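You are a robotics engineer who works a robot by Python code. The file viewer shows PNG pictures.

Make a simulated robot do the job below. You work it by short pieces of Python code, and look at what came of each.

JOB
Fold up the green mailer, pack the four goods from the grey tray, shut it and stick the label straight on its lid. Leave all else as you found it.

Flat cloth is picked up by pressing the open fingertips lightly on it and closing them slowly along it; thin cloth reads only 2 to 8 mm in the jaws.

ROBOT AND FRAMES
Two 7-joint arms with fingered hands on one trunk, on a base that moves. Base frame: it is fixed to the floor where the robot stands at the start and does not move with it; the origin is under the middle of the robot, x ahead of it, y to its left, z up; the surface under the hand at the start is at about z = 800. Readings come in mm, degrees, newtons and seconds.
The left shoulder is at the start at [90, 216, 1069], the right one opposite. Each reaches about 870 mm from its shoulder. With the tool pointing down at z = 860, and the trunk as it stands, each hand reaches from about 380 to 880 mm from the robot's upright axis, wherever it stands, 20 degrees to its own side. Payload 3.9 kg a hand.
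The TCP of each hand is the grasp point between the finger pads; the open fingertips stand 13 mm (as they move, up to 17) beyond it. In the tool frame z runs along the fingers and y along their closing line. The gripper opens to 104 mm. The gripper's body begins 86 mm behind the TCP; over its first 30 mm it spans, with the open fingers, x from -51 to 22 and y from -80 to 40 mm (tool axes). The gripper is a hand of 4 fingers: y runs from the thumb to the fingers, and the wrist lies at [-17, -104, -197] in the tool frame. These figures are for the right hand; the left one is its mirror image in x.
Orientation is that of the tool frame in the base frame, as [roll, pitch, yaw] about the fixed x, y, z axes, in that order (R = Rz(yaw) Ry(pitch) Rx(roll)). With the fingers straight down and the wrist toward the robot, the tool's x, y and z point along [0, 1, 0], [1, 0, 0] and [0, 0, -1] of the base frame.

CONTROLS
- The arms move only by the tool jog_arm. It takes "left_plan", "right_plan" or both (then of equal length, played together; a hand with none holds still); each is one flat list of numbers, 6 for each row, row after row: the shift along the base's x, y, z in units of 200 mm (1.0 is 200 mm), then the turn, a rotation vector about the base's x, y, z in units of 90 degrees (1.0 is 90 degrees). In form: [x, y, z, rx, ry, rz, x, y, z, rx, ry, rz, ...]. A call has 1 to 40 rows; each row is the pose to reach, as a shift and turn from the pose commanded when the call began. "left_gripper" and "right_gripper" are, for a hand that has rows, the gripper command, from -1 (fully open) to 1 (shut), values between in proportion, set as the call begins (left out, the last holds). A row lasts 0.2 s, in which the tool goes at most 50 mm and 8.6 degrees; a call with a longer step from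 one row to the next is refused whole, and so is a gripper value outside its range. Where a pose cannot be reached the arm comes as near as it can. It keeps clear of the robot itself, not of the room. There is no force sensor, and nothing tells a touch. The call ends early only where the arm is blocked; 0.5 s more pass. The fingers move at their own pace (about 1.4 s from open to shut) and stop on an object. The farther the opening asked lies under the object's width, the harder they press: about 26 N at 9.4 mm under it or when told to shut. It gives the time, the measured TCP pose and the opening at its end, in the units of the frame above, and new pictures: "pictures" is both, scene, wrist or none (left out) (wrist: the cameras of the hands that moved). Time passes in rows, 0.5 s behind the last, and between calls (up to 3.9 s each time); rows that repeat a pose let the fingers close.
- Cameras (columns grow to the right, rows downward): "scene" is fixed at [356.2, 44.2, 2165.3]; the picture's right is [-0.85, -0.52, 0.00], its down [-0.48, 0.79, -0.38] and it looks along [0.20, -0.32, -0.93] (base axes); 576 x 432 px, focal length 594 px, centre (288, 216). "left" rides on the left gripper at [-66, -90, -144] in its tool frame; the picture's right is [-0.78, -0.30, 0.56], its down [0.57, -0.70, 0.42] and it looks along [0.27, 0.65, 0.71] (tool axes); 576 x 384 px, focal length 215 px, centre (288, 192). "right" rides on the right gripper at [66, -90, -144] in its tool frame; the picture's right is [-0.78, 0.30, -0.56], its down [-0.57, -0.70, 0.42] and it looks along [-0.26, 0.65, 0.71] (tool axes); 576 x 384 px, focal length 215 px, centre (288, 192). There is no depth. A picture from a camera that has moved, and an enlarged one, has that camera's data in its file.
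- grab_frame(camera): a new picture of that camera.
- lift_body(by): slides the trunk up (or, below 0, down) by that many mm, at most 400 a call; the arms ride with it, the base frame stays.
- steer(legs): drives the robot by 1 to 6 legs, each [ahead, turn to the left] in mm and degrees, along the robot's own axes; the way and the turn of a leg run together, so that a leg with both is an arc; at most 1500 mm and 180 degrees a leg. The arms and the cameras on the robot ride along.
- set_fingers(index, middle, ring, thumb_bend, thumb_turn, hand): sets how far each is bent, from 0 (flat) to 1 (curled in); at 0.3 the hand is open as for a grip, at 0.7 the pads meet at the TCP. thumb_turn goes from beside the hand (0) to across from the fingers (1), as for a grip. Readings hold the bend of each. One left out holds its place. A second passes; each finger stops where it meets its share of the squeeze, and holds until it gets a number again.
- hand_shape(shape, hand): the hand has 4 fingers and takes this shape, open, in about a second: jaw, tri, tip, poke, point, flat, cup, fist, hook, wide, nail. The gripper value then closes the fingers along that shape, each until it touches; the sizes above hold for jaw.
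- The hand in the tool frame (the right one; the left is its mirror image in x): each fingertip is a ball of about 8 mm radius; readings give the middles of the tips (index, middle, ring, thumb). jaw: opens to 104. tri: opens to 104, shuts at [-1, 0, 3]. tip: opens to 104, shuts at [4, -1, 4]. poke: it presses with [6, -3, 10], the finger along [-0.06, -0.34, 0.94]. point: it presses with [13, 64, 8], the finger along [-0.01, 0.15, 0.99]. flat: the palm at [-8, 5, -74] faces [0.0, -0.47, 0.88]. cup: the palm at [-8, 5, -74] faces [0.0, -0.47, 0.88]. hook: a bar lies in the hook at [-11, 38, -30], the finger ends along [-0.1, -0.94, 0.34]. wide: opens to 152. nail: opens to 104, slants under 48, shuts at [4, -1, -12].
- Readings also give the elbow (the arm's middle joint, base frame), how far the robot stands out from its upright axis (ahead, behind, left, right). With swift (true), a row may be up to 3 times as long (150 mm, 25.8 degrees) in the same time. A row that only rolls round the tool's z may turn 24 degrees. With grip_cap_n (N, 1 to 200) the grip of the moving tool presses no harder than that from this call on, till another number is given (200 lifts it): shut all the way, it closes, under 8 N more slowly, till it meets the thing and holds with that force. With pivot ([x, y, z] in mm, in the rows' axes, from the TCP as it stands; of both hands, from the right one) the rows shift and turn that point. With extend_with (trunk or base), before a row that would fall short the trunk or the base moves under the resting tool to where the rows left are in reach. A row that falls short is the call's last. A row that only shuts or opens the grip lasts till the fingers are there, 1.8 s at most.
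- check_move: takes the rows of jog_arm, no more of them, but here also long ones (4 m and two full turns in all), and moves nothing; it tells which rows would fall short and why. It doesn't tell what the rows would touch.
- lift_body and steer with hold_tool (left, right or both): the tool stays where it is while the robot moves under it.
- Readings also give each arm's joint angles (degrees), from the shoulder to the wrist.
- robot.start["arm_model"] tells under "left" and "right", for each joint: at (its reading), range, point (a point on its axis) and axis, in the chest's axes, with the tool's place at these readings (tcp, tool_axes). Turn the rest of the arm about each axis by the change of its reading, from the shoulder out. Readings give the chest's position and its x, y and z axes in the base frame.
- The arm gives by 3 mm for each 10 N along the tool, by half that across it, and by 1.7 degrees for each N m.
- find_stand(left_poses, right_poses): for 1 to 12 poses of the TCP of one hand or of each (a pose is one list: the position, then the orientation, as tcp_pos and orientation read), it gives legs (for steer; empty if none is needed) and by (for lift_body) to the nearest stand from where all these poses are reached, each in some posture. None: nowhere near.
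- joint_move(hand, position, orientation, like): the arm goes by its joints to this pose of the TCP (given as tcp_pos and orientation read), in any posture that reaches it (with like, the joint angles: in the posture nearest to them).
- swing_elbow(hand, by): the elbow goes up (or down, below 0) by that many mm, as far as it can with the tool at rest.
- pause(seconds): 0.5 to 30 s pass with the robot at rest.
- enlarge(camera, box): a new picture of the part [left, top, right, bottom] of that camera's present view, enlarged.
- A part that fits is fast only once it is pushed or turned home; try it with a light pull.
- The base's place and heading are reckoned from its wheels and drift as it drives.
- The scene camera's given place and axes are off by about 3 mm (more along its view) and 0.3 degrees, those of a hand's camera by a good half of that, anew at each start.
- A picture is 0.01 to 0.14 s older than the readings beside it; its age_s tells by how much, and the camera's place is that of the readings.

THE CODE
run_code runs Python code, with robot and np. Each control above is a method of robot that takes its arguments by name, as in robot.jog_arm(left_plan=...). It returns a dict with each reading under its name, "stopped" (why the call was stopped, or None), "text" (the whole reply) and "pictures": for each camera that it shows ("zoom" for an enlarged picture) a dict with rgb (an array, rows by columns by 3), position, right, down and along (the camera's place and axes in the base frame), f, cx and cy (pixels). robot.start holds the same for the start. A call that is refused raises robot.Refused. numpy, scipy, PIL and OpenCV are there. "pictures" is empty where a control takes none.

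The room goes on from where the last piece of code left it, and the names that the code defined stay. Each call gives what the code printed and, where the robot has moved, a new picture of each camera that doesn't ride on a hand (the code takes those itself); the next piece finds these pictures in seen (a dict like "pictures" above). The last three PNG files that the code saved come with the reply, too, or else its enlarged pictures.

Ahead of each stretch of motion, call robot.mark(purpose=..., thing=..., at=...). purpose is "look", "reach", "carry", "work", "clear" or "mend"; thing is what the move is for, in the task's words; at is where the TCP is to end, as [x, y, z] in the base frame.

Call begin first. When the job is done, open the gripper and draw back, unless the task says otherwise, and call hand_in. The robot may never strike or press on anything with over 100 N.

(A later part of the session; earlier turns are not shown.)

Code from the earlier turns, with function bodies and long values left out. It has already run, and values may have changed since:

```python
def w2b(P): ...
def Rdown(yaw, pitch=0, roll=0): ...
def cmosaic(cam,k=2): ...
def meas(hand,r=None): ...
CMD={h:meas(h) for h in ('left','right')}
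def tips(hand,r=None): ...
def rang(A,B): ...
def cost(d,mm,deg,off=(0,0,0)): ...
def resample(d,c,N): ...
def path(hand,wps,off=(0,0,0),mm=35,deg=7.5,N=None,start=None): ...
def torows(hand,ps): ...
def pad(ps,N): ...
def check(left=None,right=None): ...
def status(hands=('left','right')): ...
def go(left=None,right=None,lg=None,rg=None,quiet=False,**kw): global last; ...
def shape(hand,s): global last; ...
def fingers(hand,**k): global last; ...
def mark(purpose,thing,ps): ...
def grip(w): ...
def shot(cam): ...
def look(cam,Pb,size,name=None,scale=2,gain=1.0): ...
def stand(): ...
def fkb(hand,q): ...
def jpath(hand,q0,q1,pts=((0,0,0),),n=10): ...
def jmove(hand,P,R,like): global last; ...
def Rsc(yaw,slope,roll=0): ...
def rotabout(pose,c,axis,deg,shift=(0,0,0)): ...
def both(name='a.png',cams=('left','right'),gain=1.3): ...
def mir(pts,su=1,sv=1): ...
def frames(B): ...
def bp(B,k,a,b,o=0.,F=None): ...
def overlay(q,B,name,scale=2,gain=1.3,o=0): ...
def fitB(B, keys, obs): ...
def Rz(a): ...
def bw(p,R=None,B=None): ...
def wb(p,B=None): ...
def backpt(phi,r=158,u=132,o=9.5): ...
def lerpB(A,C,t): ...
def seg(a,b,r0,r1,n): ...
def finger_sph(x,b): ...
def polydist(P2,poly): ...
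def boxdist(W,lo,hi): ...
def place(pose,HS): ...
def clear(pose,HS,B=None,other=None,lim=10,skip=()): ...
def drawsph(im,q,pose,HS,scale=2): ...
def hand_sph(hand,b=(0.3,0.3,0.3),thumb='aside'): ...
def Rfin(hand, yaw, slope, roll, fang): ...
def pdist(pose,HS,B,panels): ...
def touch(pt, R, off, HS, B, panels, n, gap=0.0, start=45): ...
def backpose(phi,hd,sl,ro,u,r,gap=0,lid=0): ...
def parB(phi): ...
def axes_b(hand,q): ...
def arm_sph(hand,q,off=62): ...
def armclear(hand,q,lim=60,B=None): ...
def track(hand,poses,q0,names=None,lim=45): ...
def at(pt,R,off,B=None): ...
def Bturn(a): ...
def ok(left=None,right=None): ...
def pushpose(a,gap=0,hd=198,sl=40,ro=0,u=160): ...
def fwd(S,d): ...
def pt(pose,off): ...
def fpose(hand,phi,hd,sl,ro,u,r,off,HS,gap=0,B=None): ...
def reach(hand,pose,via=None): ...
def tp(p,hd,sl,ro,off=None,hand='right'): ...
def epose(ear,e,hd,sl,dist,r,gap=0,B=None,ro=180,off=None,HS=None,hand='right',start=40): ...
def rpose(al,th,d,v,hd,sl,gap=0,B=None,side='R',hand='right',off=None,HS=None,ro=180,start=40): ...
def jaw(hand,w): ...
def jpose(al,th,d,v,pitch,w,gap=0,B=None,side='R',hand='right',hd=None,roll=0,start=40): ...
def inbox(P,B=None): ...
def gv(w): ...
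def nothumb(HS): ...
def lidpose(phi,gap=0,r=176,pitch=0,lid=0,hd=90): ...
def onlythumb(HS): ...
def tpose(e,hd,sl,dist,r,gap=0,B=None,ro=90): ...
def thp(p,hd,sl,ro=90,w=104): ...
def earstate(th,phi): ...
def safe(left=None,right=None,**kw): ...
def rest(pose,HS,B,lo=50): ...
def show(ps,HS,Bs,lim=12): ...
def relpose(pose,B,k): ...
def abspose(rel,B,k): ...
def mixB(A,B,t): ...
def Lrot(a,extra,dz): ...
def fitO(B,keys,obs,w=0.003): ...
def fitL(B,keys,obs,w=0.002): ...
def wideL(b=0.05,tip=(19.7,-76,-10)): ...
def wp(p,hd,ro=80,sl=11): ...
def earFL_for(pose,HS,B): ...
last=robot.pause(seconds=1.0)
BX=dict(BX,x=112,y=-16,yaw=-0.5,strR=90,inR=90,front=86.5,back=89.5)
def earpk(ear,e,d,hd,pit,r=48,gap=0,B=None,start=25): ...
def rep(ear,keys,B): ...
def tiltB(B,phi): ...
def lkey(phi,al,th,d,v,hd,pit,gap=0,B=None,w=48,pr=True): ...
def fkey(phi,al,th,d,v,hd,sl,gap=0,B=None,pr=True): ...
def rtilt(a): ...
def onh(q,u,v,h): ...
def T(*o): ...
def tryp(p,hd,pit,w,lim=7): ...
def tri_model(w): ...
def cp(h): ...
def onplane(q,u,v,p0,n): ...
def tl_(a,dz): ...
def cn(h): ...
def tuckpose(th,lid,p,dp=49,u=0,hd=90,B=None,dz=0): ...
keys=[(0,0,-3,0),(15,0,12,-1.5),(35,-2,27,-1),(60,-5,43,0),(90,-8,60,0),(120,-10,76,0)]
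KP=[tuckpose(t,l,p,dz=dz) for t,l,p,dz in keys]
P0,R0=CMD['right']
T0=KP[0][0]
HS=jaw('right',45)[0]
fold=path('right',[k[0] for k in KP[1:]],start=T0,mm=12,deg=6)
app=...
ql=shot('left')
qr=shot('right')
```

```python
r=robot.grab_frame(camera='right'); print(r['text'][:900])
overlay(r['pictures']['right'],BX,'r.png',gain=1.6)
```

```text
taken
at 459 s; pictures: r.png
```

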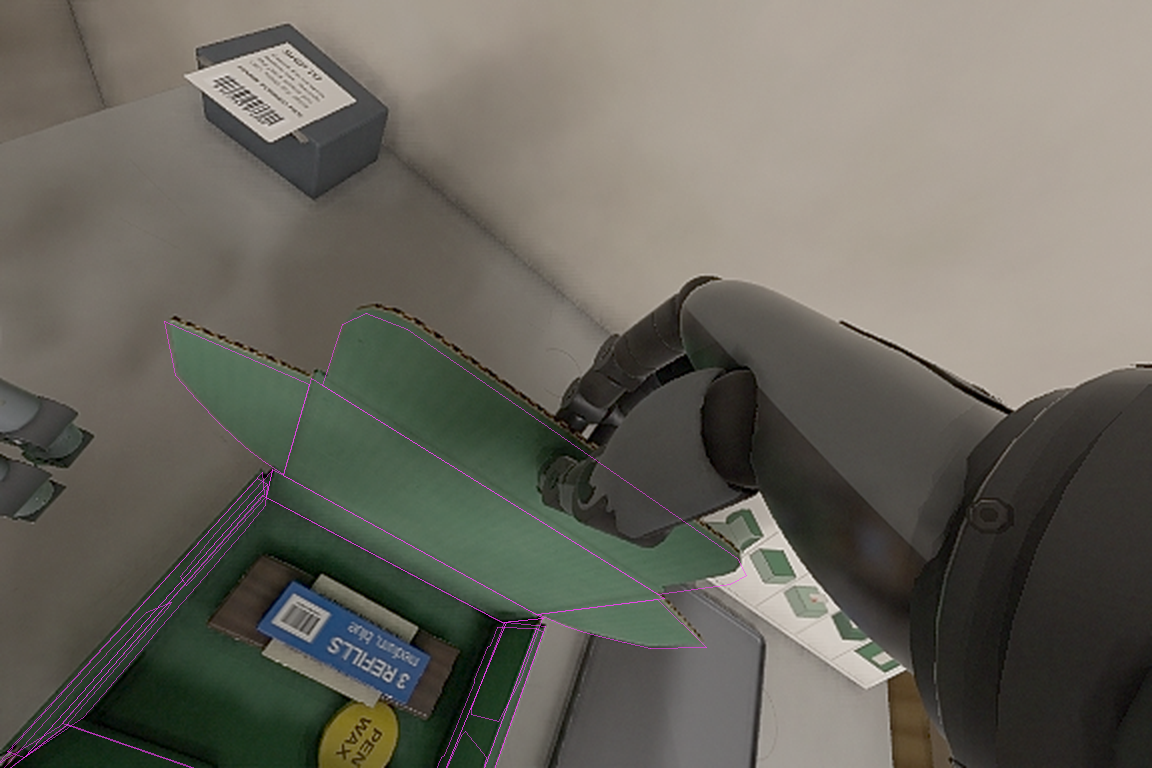

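```python
fingers('right',index=0.74,middle=0.74); status(('right',))
qr=shot('right'); overlay(qr,BX,'r.png',gain=1.6)
```

```text
right tcp [118.9  92.7 274.8] err [ 0.6 -1.2  0.8] rot 0.9 w 0.4 q [  74.   22.  -59.   96.   43. -101.   83.] elb [467. -68. 372.]
   tips [[111.1, 101.6, 271.9], [130.3, 102.1, 274.2], [150.4, 124.7, 271.2], [114.9, 86.3, 272.9]] tool [[7.5, 9.3, 2.3], [-11.7, 9.1, 0.0], [-32.4, 31.2, 1.5], [4.1, -6.2, 2.3]] bend [0.7, 0.71, 0.52, 0.72, 1.0]
at 460 s; pictures: scene, r.png
```

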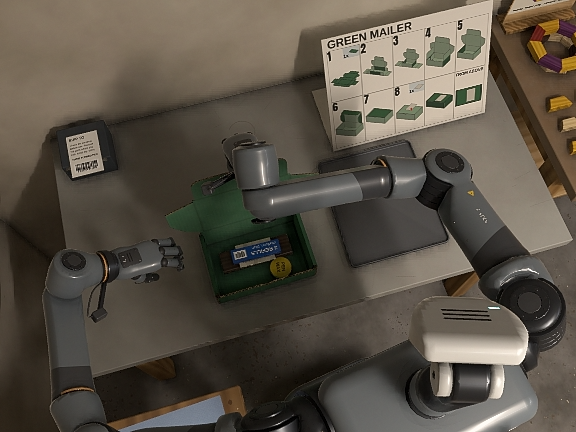

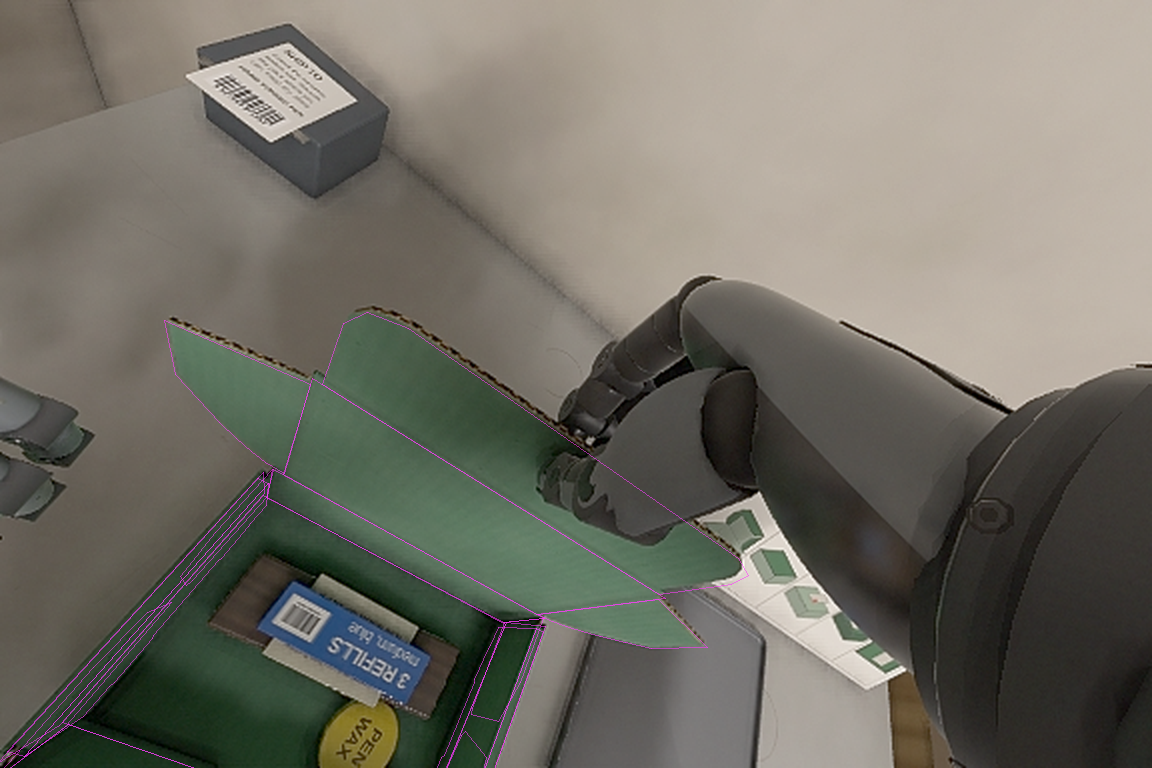

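```python
def tuckpose(th,lid,p,dp=50,u=0,B=None,dz=0):
    Bk=dict(B or BX,tuck=th,lid=lid); P=bp(Bk,'tuck',u,296+dp)+[0,0,dz]
    R=Rz(Bk['yaw'])@Rdown(90,p)
    return (P-R@np.array([0,1.0,2.0]),R),Bk
keys=[(15,1,13,-1.5),(35,-1,28,-1),(60,-4,45,0),(90,-7,63,0),(120,-9,80,0)]
KP=[tuckpose(t,l,p,dz=dz) for t,l,p,dz in keys]
f1=path('right',[k[0] for k in KP[:3]],mm=12,deg=6.5)
safe(right=f1)
ql=shot('left'); overlay(ql,KP[2][1],'l.png')
qr=shot('right'); overlay(qr,KP[2][1],'r.png',gain=1.6)
```

```text
["right joints allow a turn about the tool's z of: [50.0, -120.0]"]
right tcp [121.4  52.1 261.1] err [ 2.3 -5.1  8.5] rot 0.8 w 2.7 q [  73.   24.  -91.  110.   -8. -106.  107.] elb [479. -71. 362.]
   tips [[112.4, 61.9, 267.3], [132.0, 63.0, 268.1], [153.0, 76.4, 281.9], [117.3, 49.2, 255.1]] tool [[8.6, 11.5, 2.7], [-11.0, 12.4, 2.4], [-32.4, 31.2, 1.5], [4.1, -6.2, 2.3]] bend [0.69, 0.69, 0.52, 0.72, 1.0]
at 462 s; pictures: scene, l.png, r.png
```

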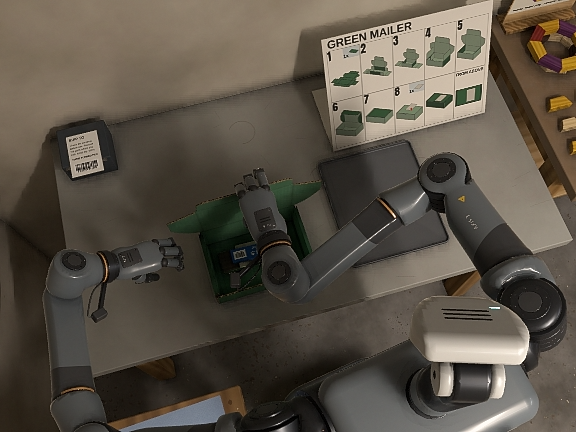

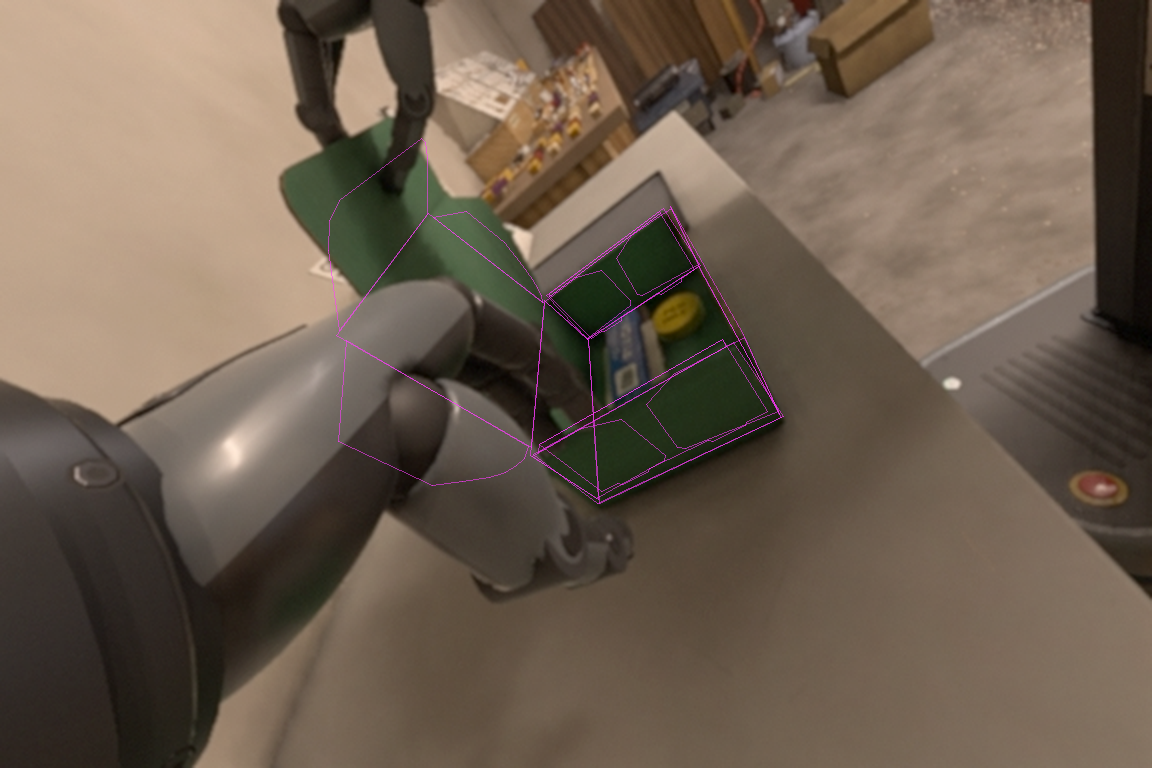

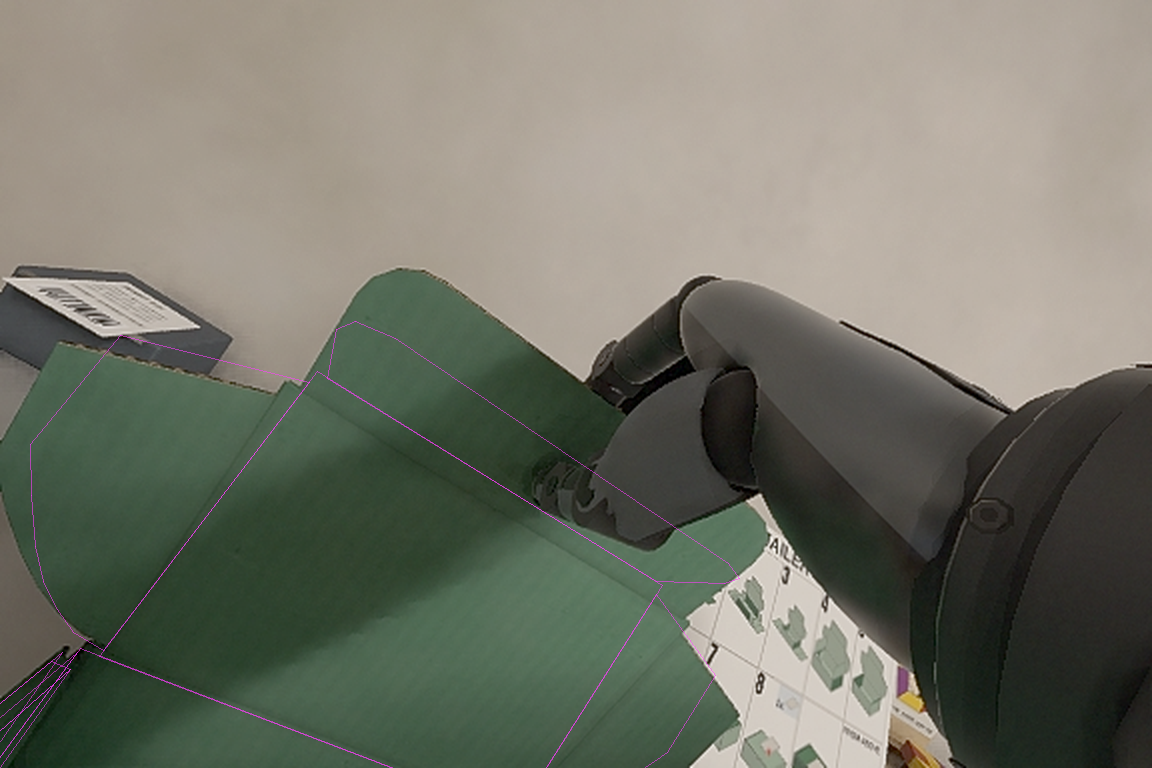

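```python
qr=shot('right'); ql=shot('left')
B1=fitB(dict(BX,tuck=20,lid=5),['back','lid','tuck','dustL'],[(qr,'lid',-107,296,288,381),(qr,'dustL',-173,267,60,342),(qr,'tuck',-82,366,410,268),(qr,'dustR',173,267,740,718),(qr,'lid',107,296,686,622),(qr,'lid',-107,150,100,648),(ql,'tuck',-82,366,290,168),(ql,'dustR',173,267,477,198)])
overlay(qr,B1,'r.png',gain=1.6)
zl=look('left',[118,60,262],130,gain=1.6); overlay(zl,B1,'l.png')
zr=look('right',[118,60,270],130,gain=1.9); overlay(zr,B1,'z.png')
print(clear(meas('right'),hand_sph('right',(.69,.69,.52),0),B1,lim=8))
print(qr['position'], w2b(qr['position']), meas('right')[0]+meas('right')[1]@[66,-90,-144])
```

```text
{'back': 83.3, 'lid': 11.0, 'tuck': 13.8, 'dustL': 0.9} res mm [ 1.4  0.7 11.1  5.6  0.9  4.   4.7  3.8]
{'index/tuck': -7, 'indextip/tuck': -2, 'middle/tuck': 1, 'middletip/tuck': -2, 'thumbtip/tuck': -1}
[ 610.2 -179.2 1096.7] [  59.74927803 -111.50534629  296.7       ] [  61.46563457 -115.4823547   299.91754151]
at 462 s; pictures: r.png, l.png, z.png
```

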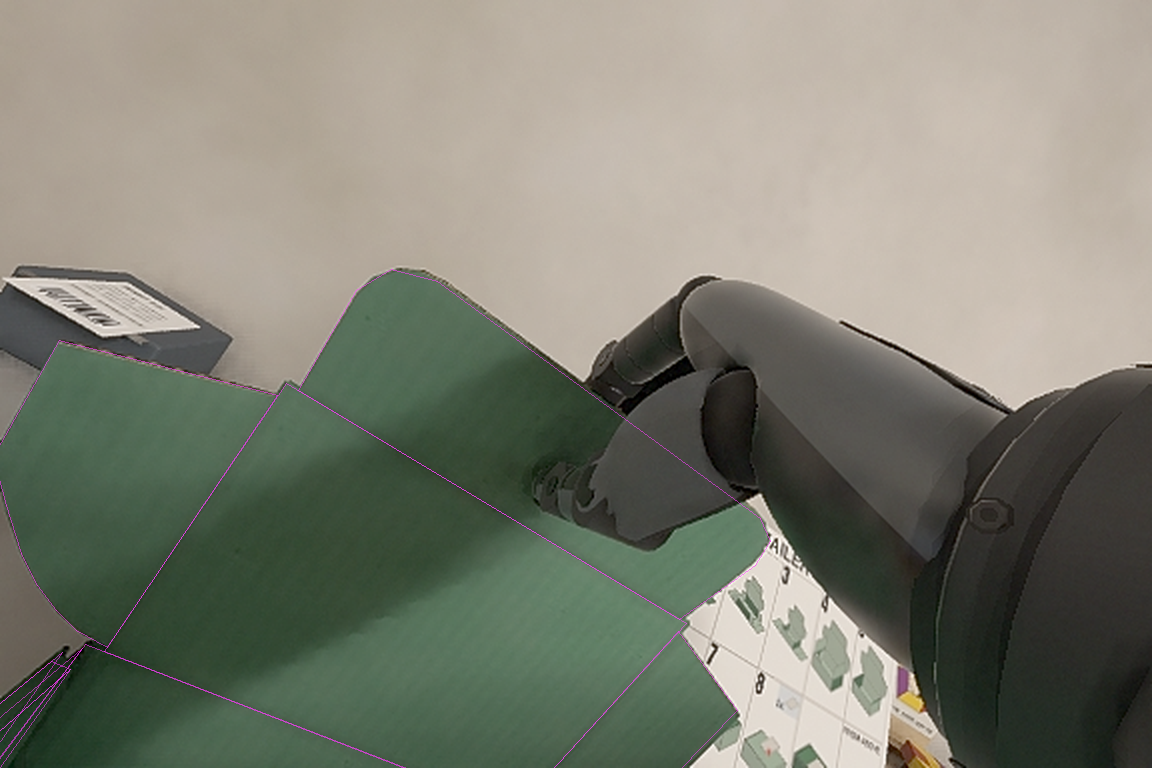

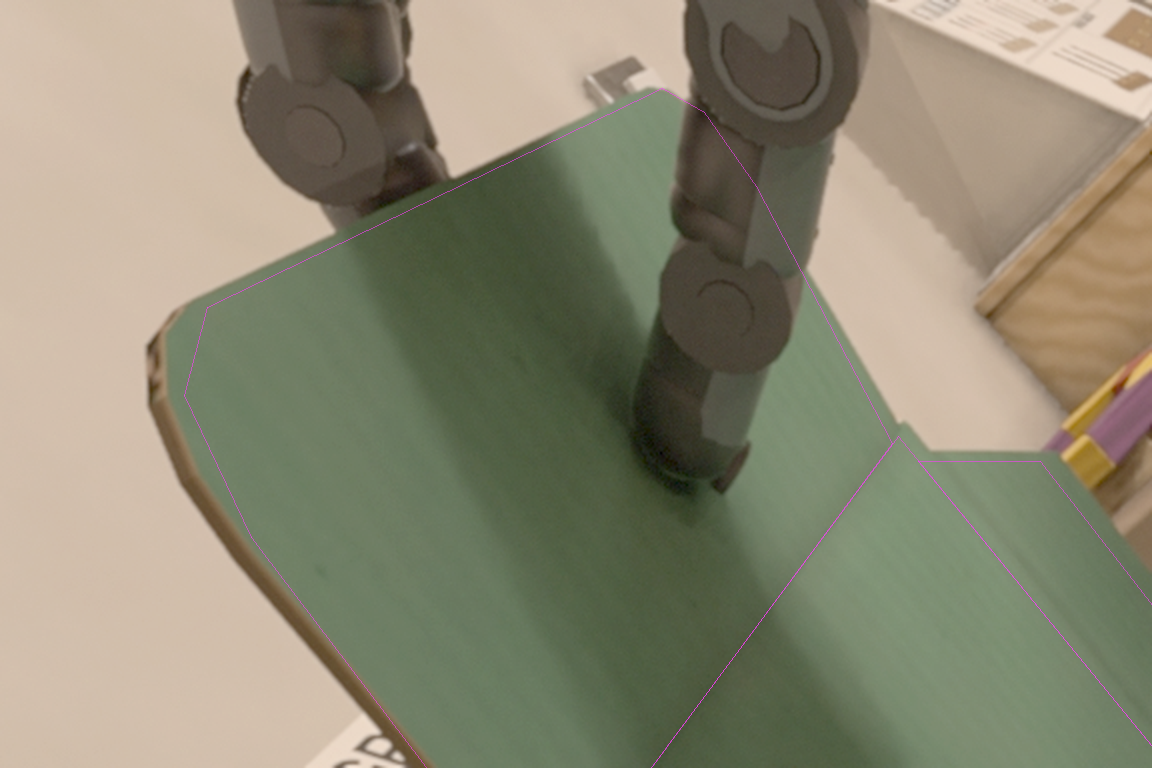

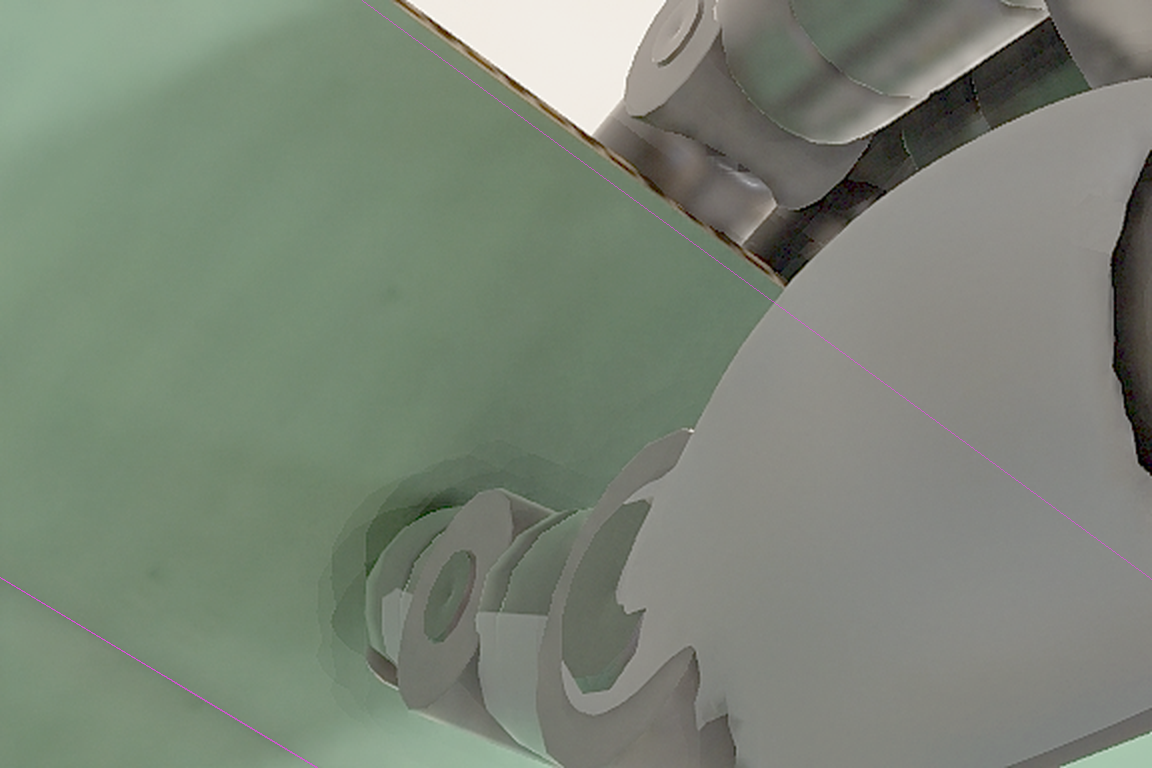

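```python
keys=[(40,0,58,0),(62,-4,69,0),(90,-7,77,0),(120,-9,83,0)]
KP=[tuckpose(t,l,p,dp=41,dz=dz) for t,l,p,dz in keys]
HS=hand_sph('right',(.69,.69,.52),2)
for (p,Bk),k in zip(KP,keys): print(k,p[0].round(1),clear(p,HS,Bk,lim=25,other=(CMD['left'],jaw('left',40)[0]),skip=('tuck',)))
f2=path('right',[k[0] for k in KP[:3]],mm=8,deg=4.5)
safe(right=f2)
ql=shot('left'); overlay(ql,KP[2][1],'l.png')
qr=shot('right'); overlay(qr,KP[2][1],'r.png',gain=1.6)
```

```text
(40, 0, 58, 0) [119.   62.3 255.4] {}
(62, -4, 69, 0) [118.9  63.2 244.9] {}
(90, -7, 77, 0) [118.9  63.5 227. ] {}
(120, -9, 83, 0) [118.8  69.3 205.8] {'wrist/front': 20, 'indextip/lid': 25, 'middletip/lid': 25, 'thumbtip/lid': 24}
["right joints allow a turn about the tool's z of: [60.0, -150.0]"]
right tcp [120.3  61.  231.7] err [ 1.4 -2.5  4.7] rot 0.4 w 1.1 q [  68.   15. -106.   87.  -38. -112.  116.] elb [449. -90. 320.]
   tips [[112.1, 66.4, 241.3], [130.9, 65.1, 242.0], [152.3, 70.4, 261.9], [116.9, 62.7, 226.7]] tool [[8.0, 10.7, 3.3], [-10.8, 10.8, 1.4], [-32.4, 31.2, 1.5], [3.4, -4.4, 2.9]] bend [0.69, 0.7, 0.52, 0.73, 1.0]
at 464 s; pictures: scene, l.png, r.png
```

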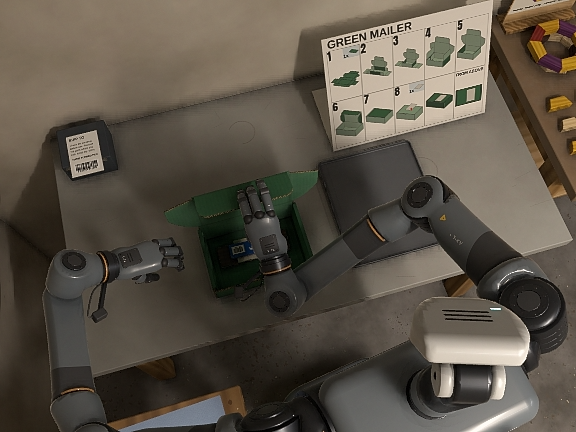

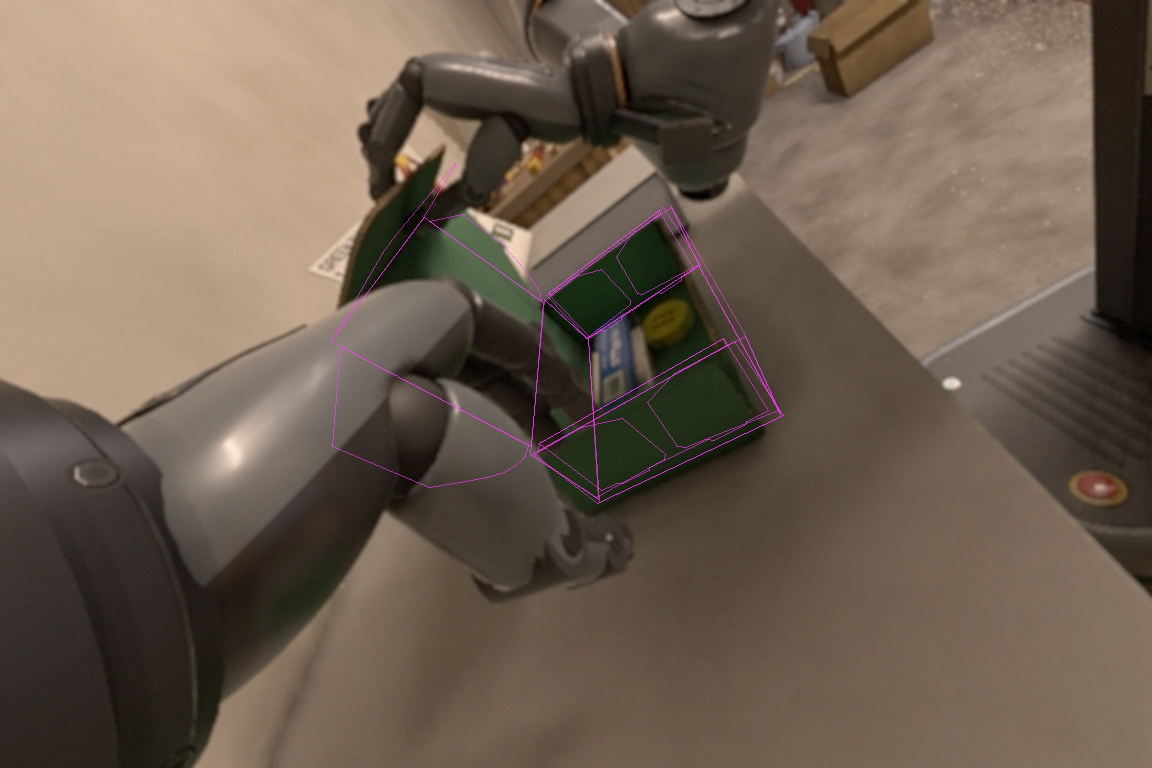

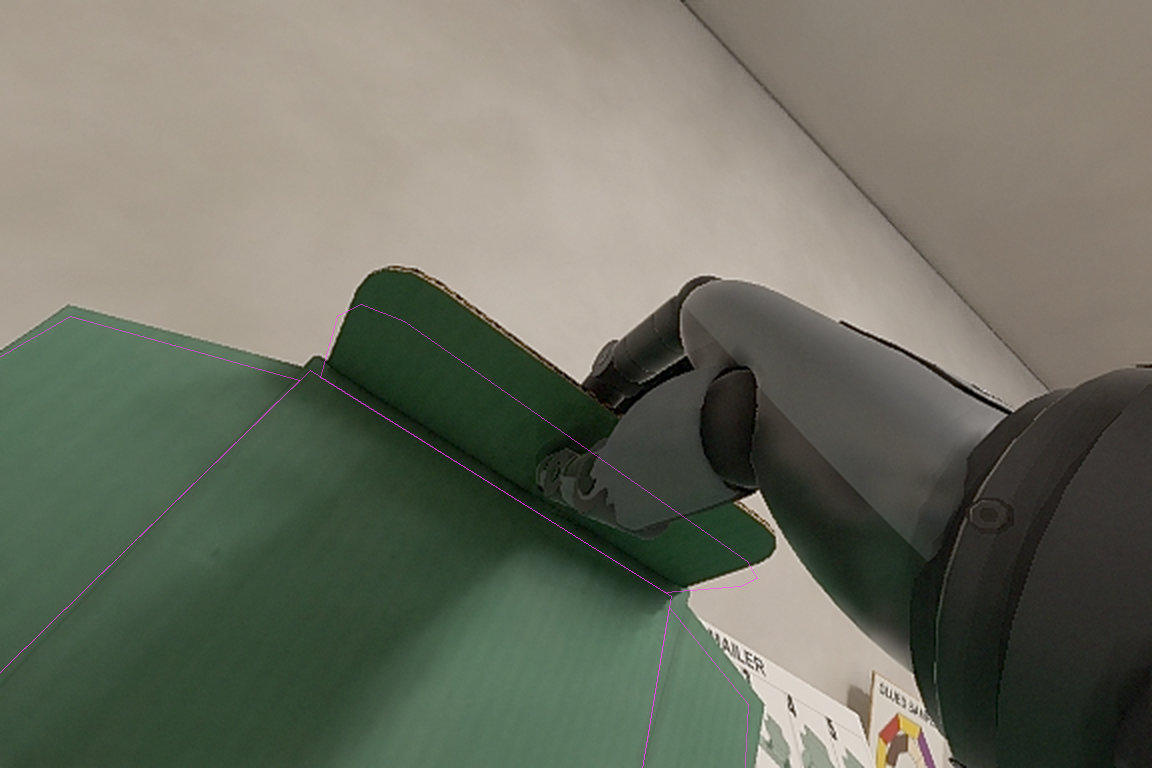

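```python
zs=look('scene',[120,30,120],190,'z.png',gain=1.5)
zl=look('left',[120,0,90],330,'l.png',gain=1.6)
qr=shot('right')
print(w2b(qr['position']), meas('right')[0]+meas('right')[1]@[66,-90,-144])
```

```text
[  59.22523164 -101.50657759  175.9       ] [  58.89973708 -101.48635899  176.61560078]
at 464 s; pictures: z.png, l.png
```

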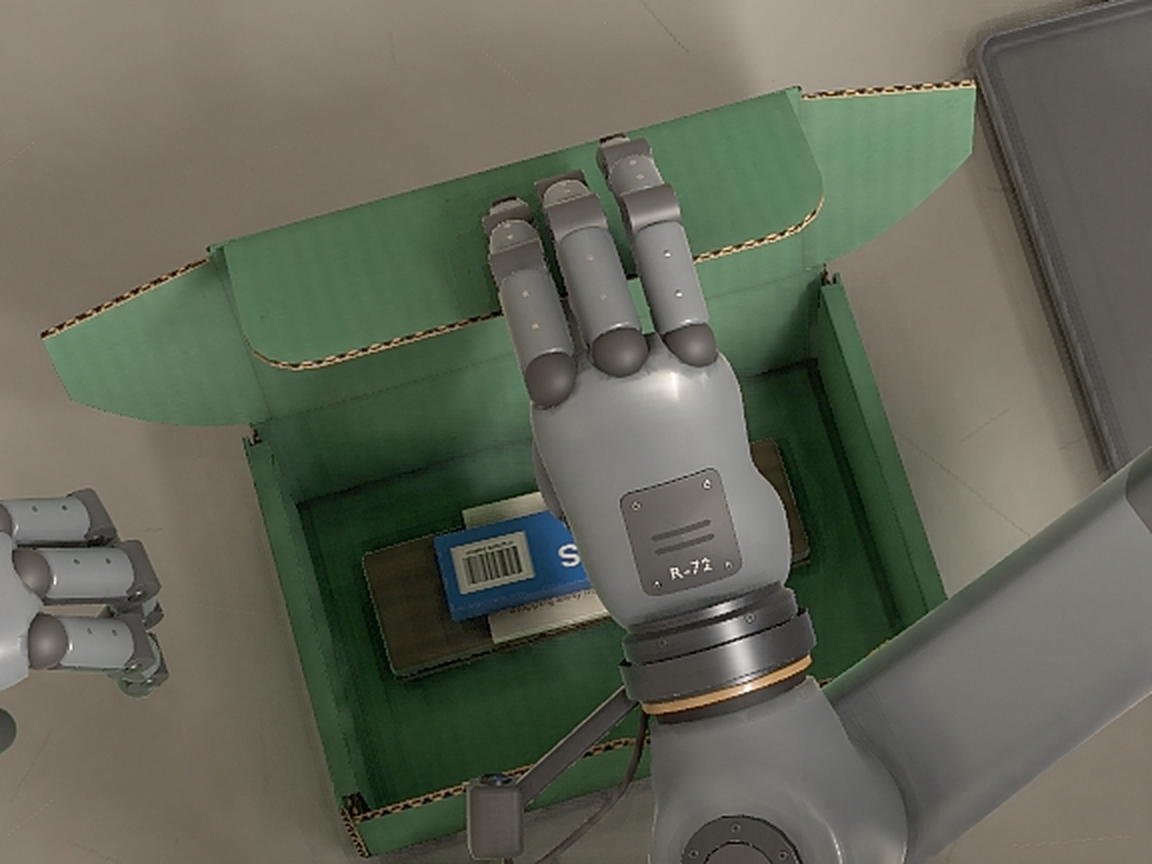

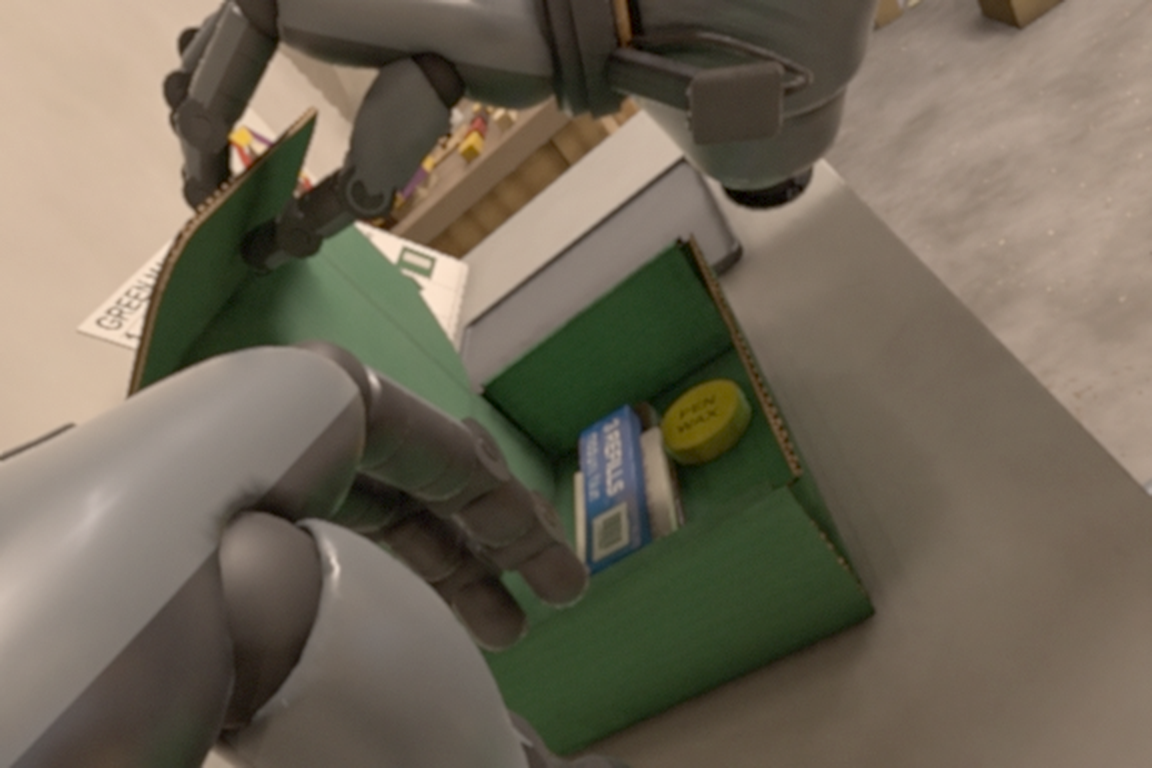

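```python
obs=[(zs,'dustL',-173,267,42,336),(zs,'dustL',-173,214,72,398),(zs,'dustR',173,267,975,83),(zs,'dustR',173,214,972,150),(zs,'lid',-107,296,208,248),(zs,'lid',107,296,800,88),
(zs,'tuck',-82,366,300,367),(zs,'outL',-193.5,76.5,245,440),(zs,'outR',193.5,76.5,838,275),(zs,'front',-114.5,-150.5,350,820),(zs,'front',-114.5,-75,368,855),
(zl,'base',-117.5,-75,872,612),(zl,'base',-117.5,75,565,755),(zl,'outR',193.5,-76.5,680,240),(zl,'front',-114.5,-150.5,800,472),
(qr,'lid',-107,296,317,356),(qr,'dustL',-173,267,70,305),(qr,'tuck',-82,366,402,267),(qr,'dustR',173,267,763,703)]
B2=fitB(dict(BX,tuck=70,lid=0),['x','y','yaw','back','front','lid','tuck'],obs)
overlay(zs,B2,'z.png',gain=1); overlay(zl,B2,'l.png',gain=1); overlay(qr,B2,'r.png',gain=1.6)
F=frames(B2)
print([((t-F['tuck'][1])@F['tuck'][0]-[0,296,0]).round(1) for t in tips('right')])
```

```text
{'x': 117.3, 'y': 7.2, 'yaw': 0.5, 'back': 86.5, 'front': 84.4, 'lid': 0.0, 'tuck': 73.6} res mm [2.3 2.2 1.2 2.5 0.8 1.7 4.2 2.5 2.7 0.5 1.2 1.4 3.7 3.7 1.1 3.2 2.1 9.1
 1.9]
[array([-4.7, 33.8, -8.3]), array([14.1, 35.4, -8.3]), array([ 35.5,  37.3, -28.9]), array([ 0. , 32.4,  6.7])]
at 464 s; pictures: z.png, l.png, r.png
```

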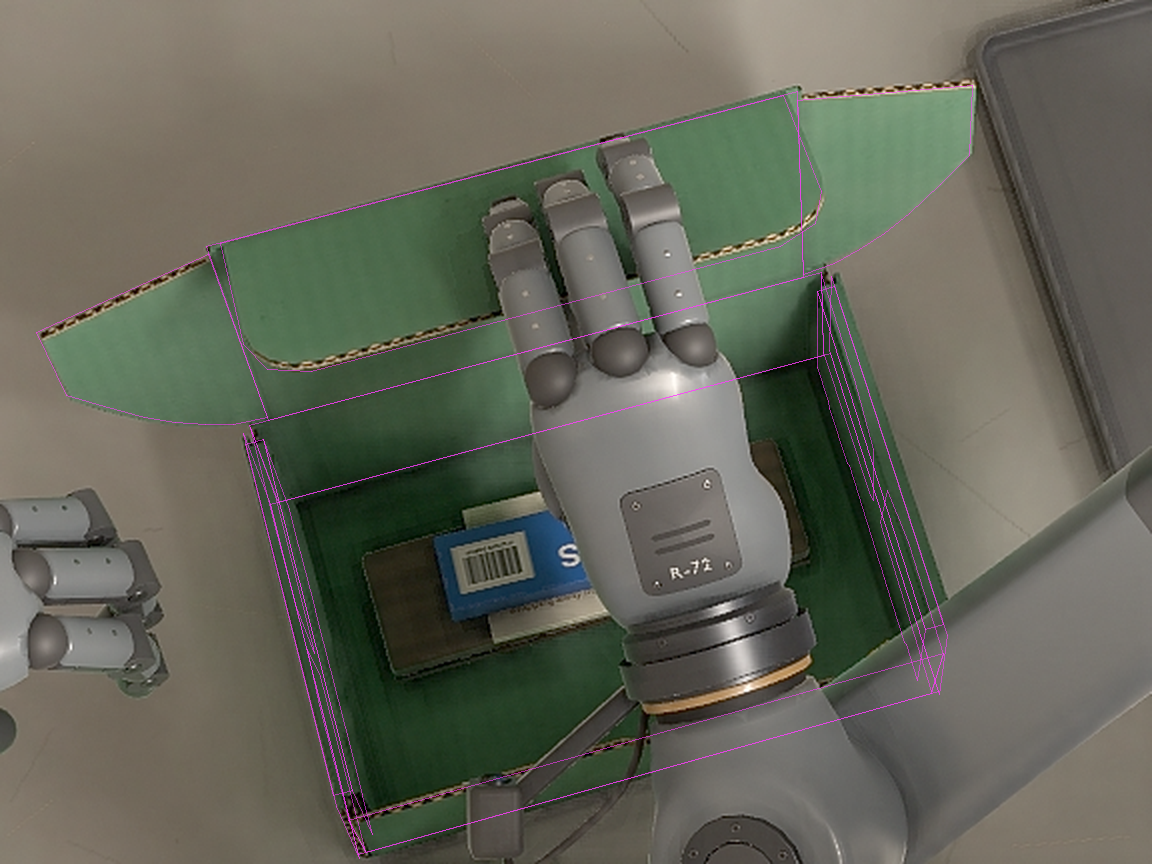

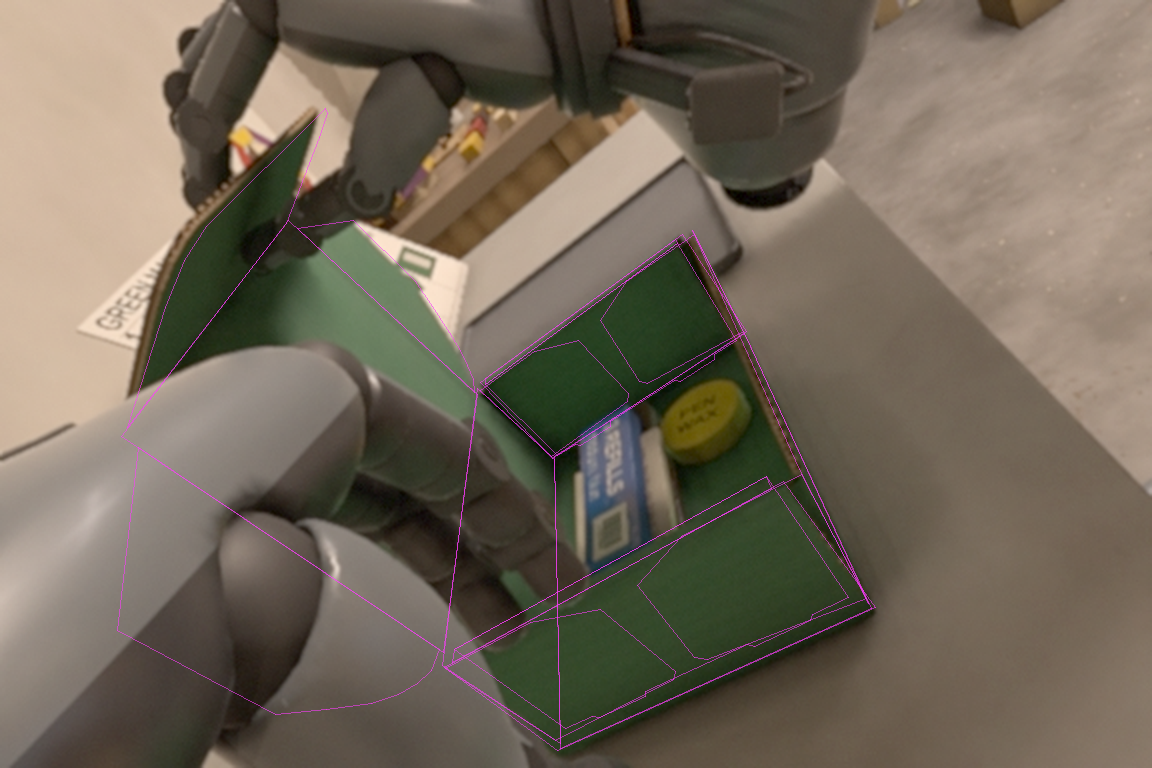

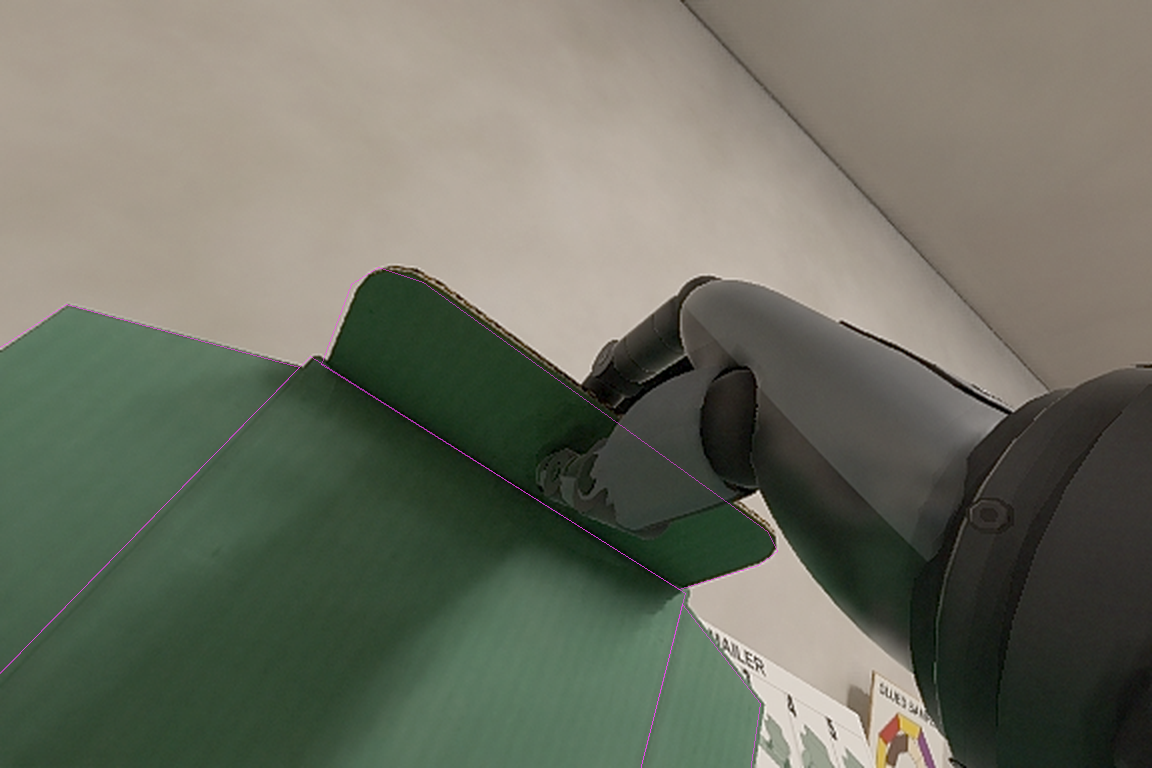

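```python
BX=dict(B2)
keys=[(98,-2,81,-3.5),(120,-4,85,-3.5)]
KP=[tuckpose(t,l,p,dp=33.5,u=3.4,dz=dz) for t,l,p,dz in keys]
for (p,Bk),k in zip(KP,keys): print(k,p[0].round(1),clear(p,HS,Bk,lim=25,other=(CMD['left'],jaw('left',40)[0]),skip=('tuck',)))
print(CMD['right'][0])
f3=path('right',[k[0] for k in KP],mm=6,deg=4)
safe(right=f3)
zl=look('left',[120,40,170],300,gain=1.6); overlay(zl,KP[-1][1],'l.png',gain=1)
qr=shot('right'); overlay(qr,KP[-1][1],'r.png',gain=1.6)
```

```text
(98, -2, 81, -3.5) [120.2  65.  216. ] {'indextip/lid': 21, 'middletip/lid': 21, 'thumbtip/lid': 23}
(120, -4, 85, -3.5) [120.1  72.7 204. ] {'wrist/front': 19, 'cam/front': 23, 'index/lid': 25, 'indextip/lid': 17, 'middle/lid': 22, 'middletip/lid': 17, 'ringtip/lid': 23, 'thumbtip/lid': 18}
[118.93854409  63.50729278 227.01147337]
["right joints allow a turn about the tool's z of: [60.0, -170.0]"]
right tcp [119.6  67.6 208.9] err [-0.6 -5.   4.9] rot 0.7 w 2.0 q [  61.   12. -104.   74.  -51. -109.  118.] elb [ 446. -113.  275.]
   tips [[111.4, 71.8, 219.2], [130.5, 70.9, 219.7], [151.6, 72.5, 240.1], [114.9, 69.9, 202.5]] tool [[8.0, 10.7, 3.3], [-11.1, 10.9, 2.1], [-32.4, 31.2, 1.5], [4.7, -6.1, 2.9]] bend [0.69, 0.7, 0.52, 0.72, 1.0]
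at 466 s; pictures: scene, l.png, r.png
```

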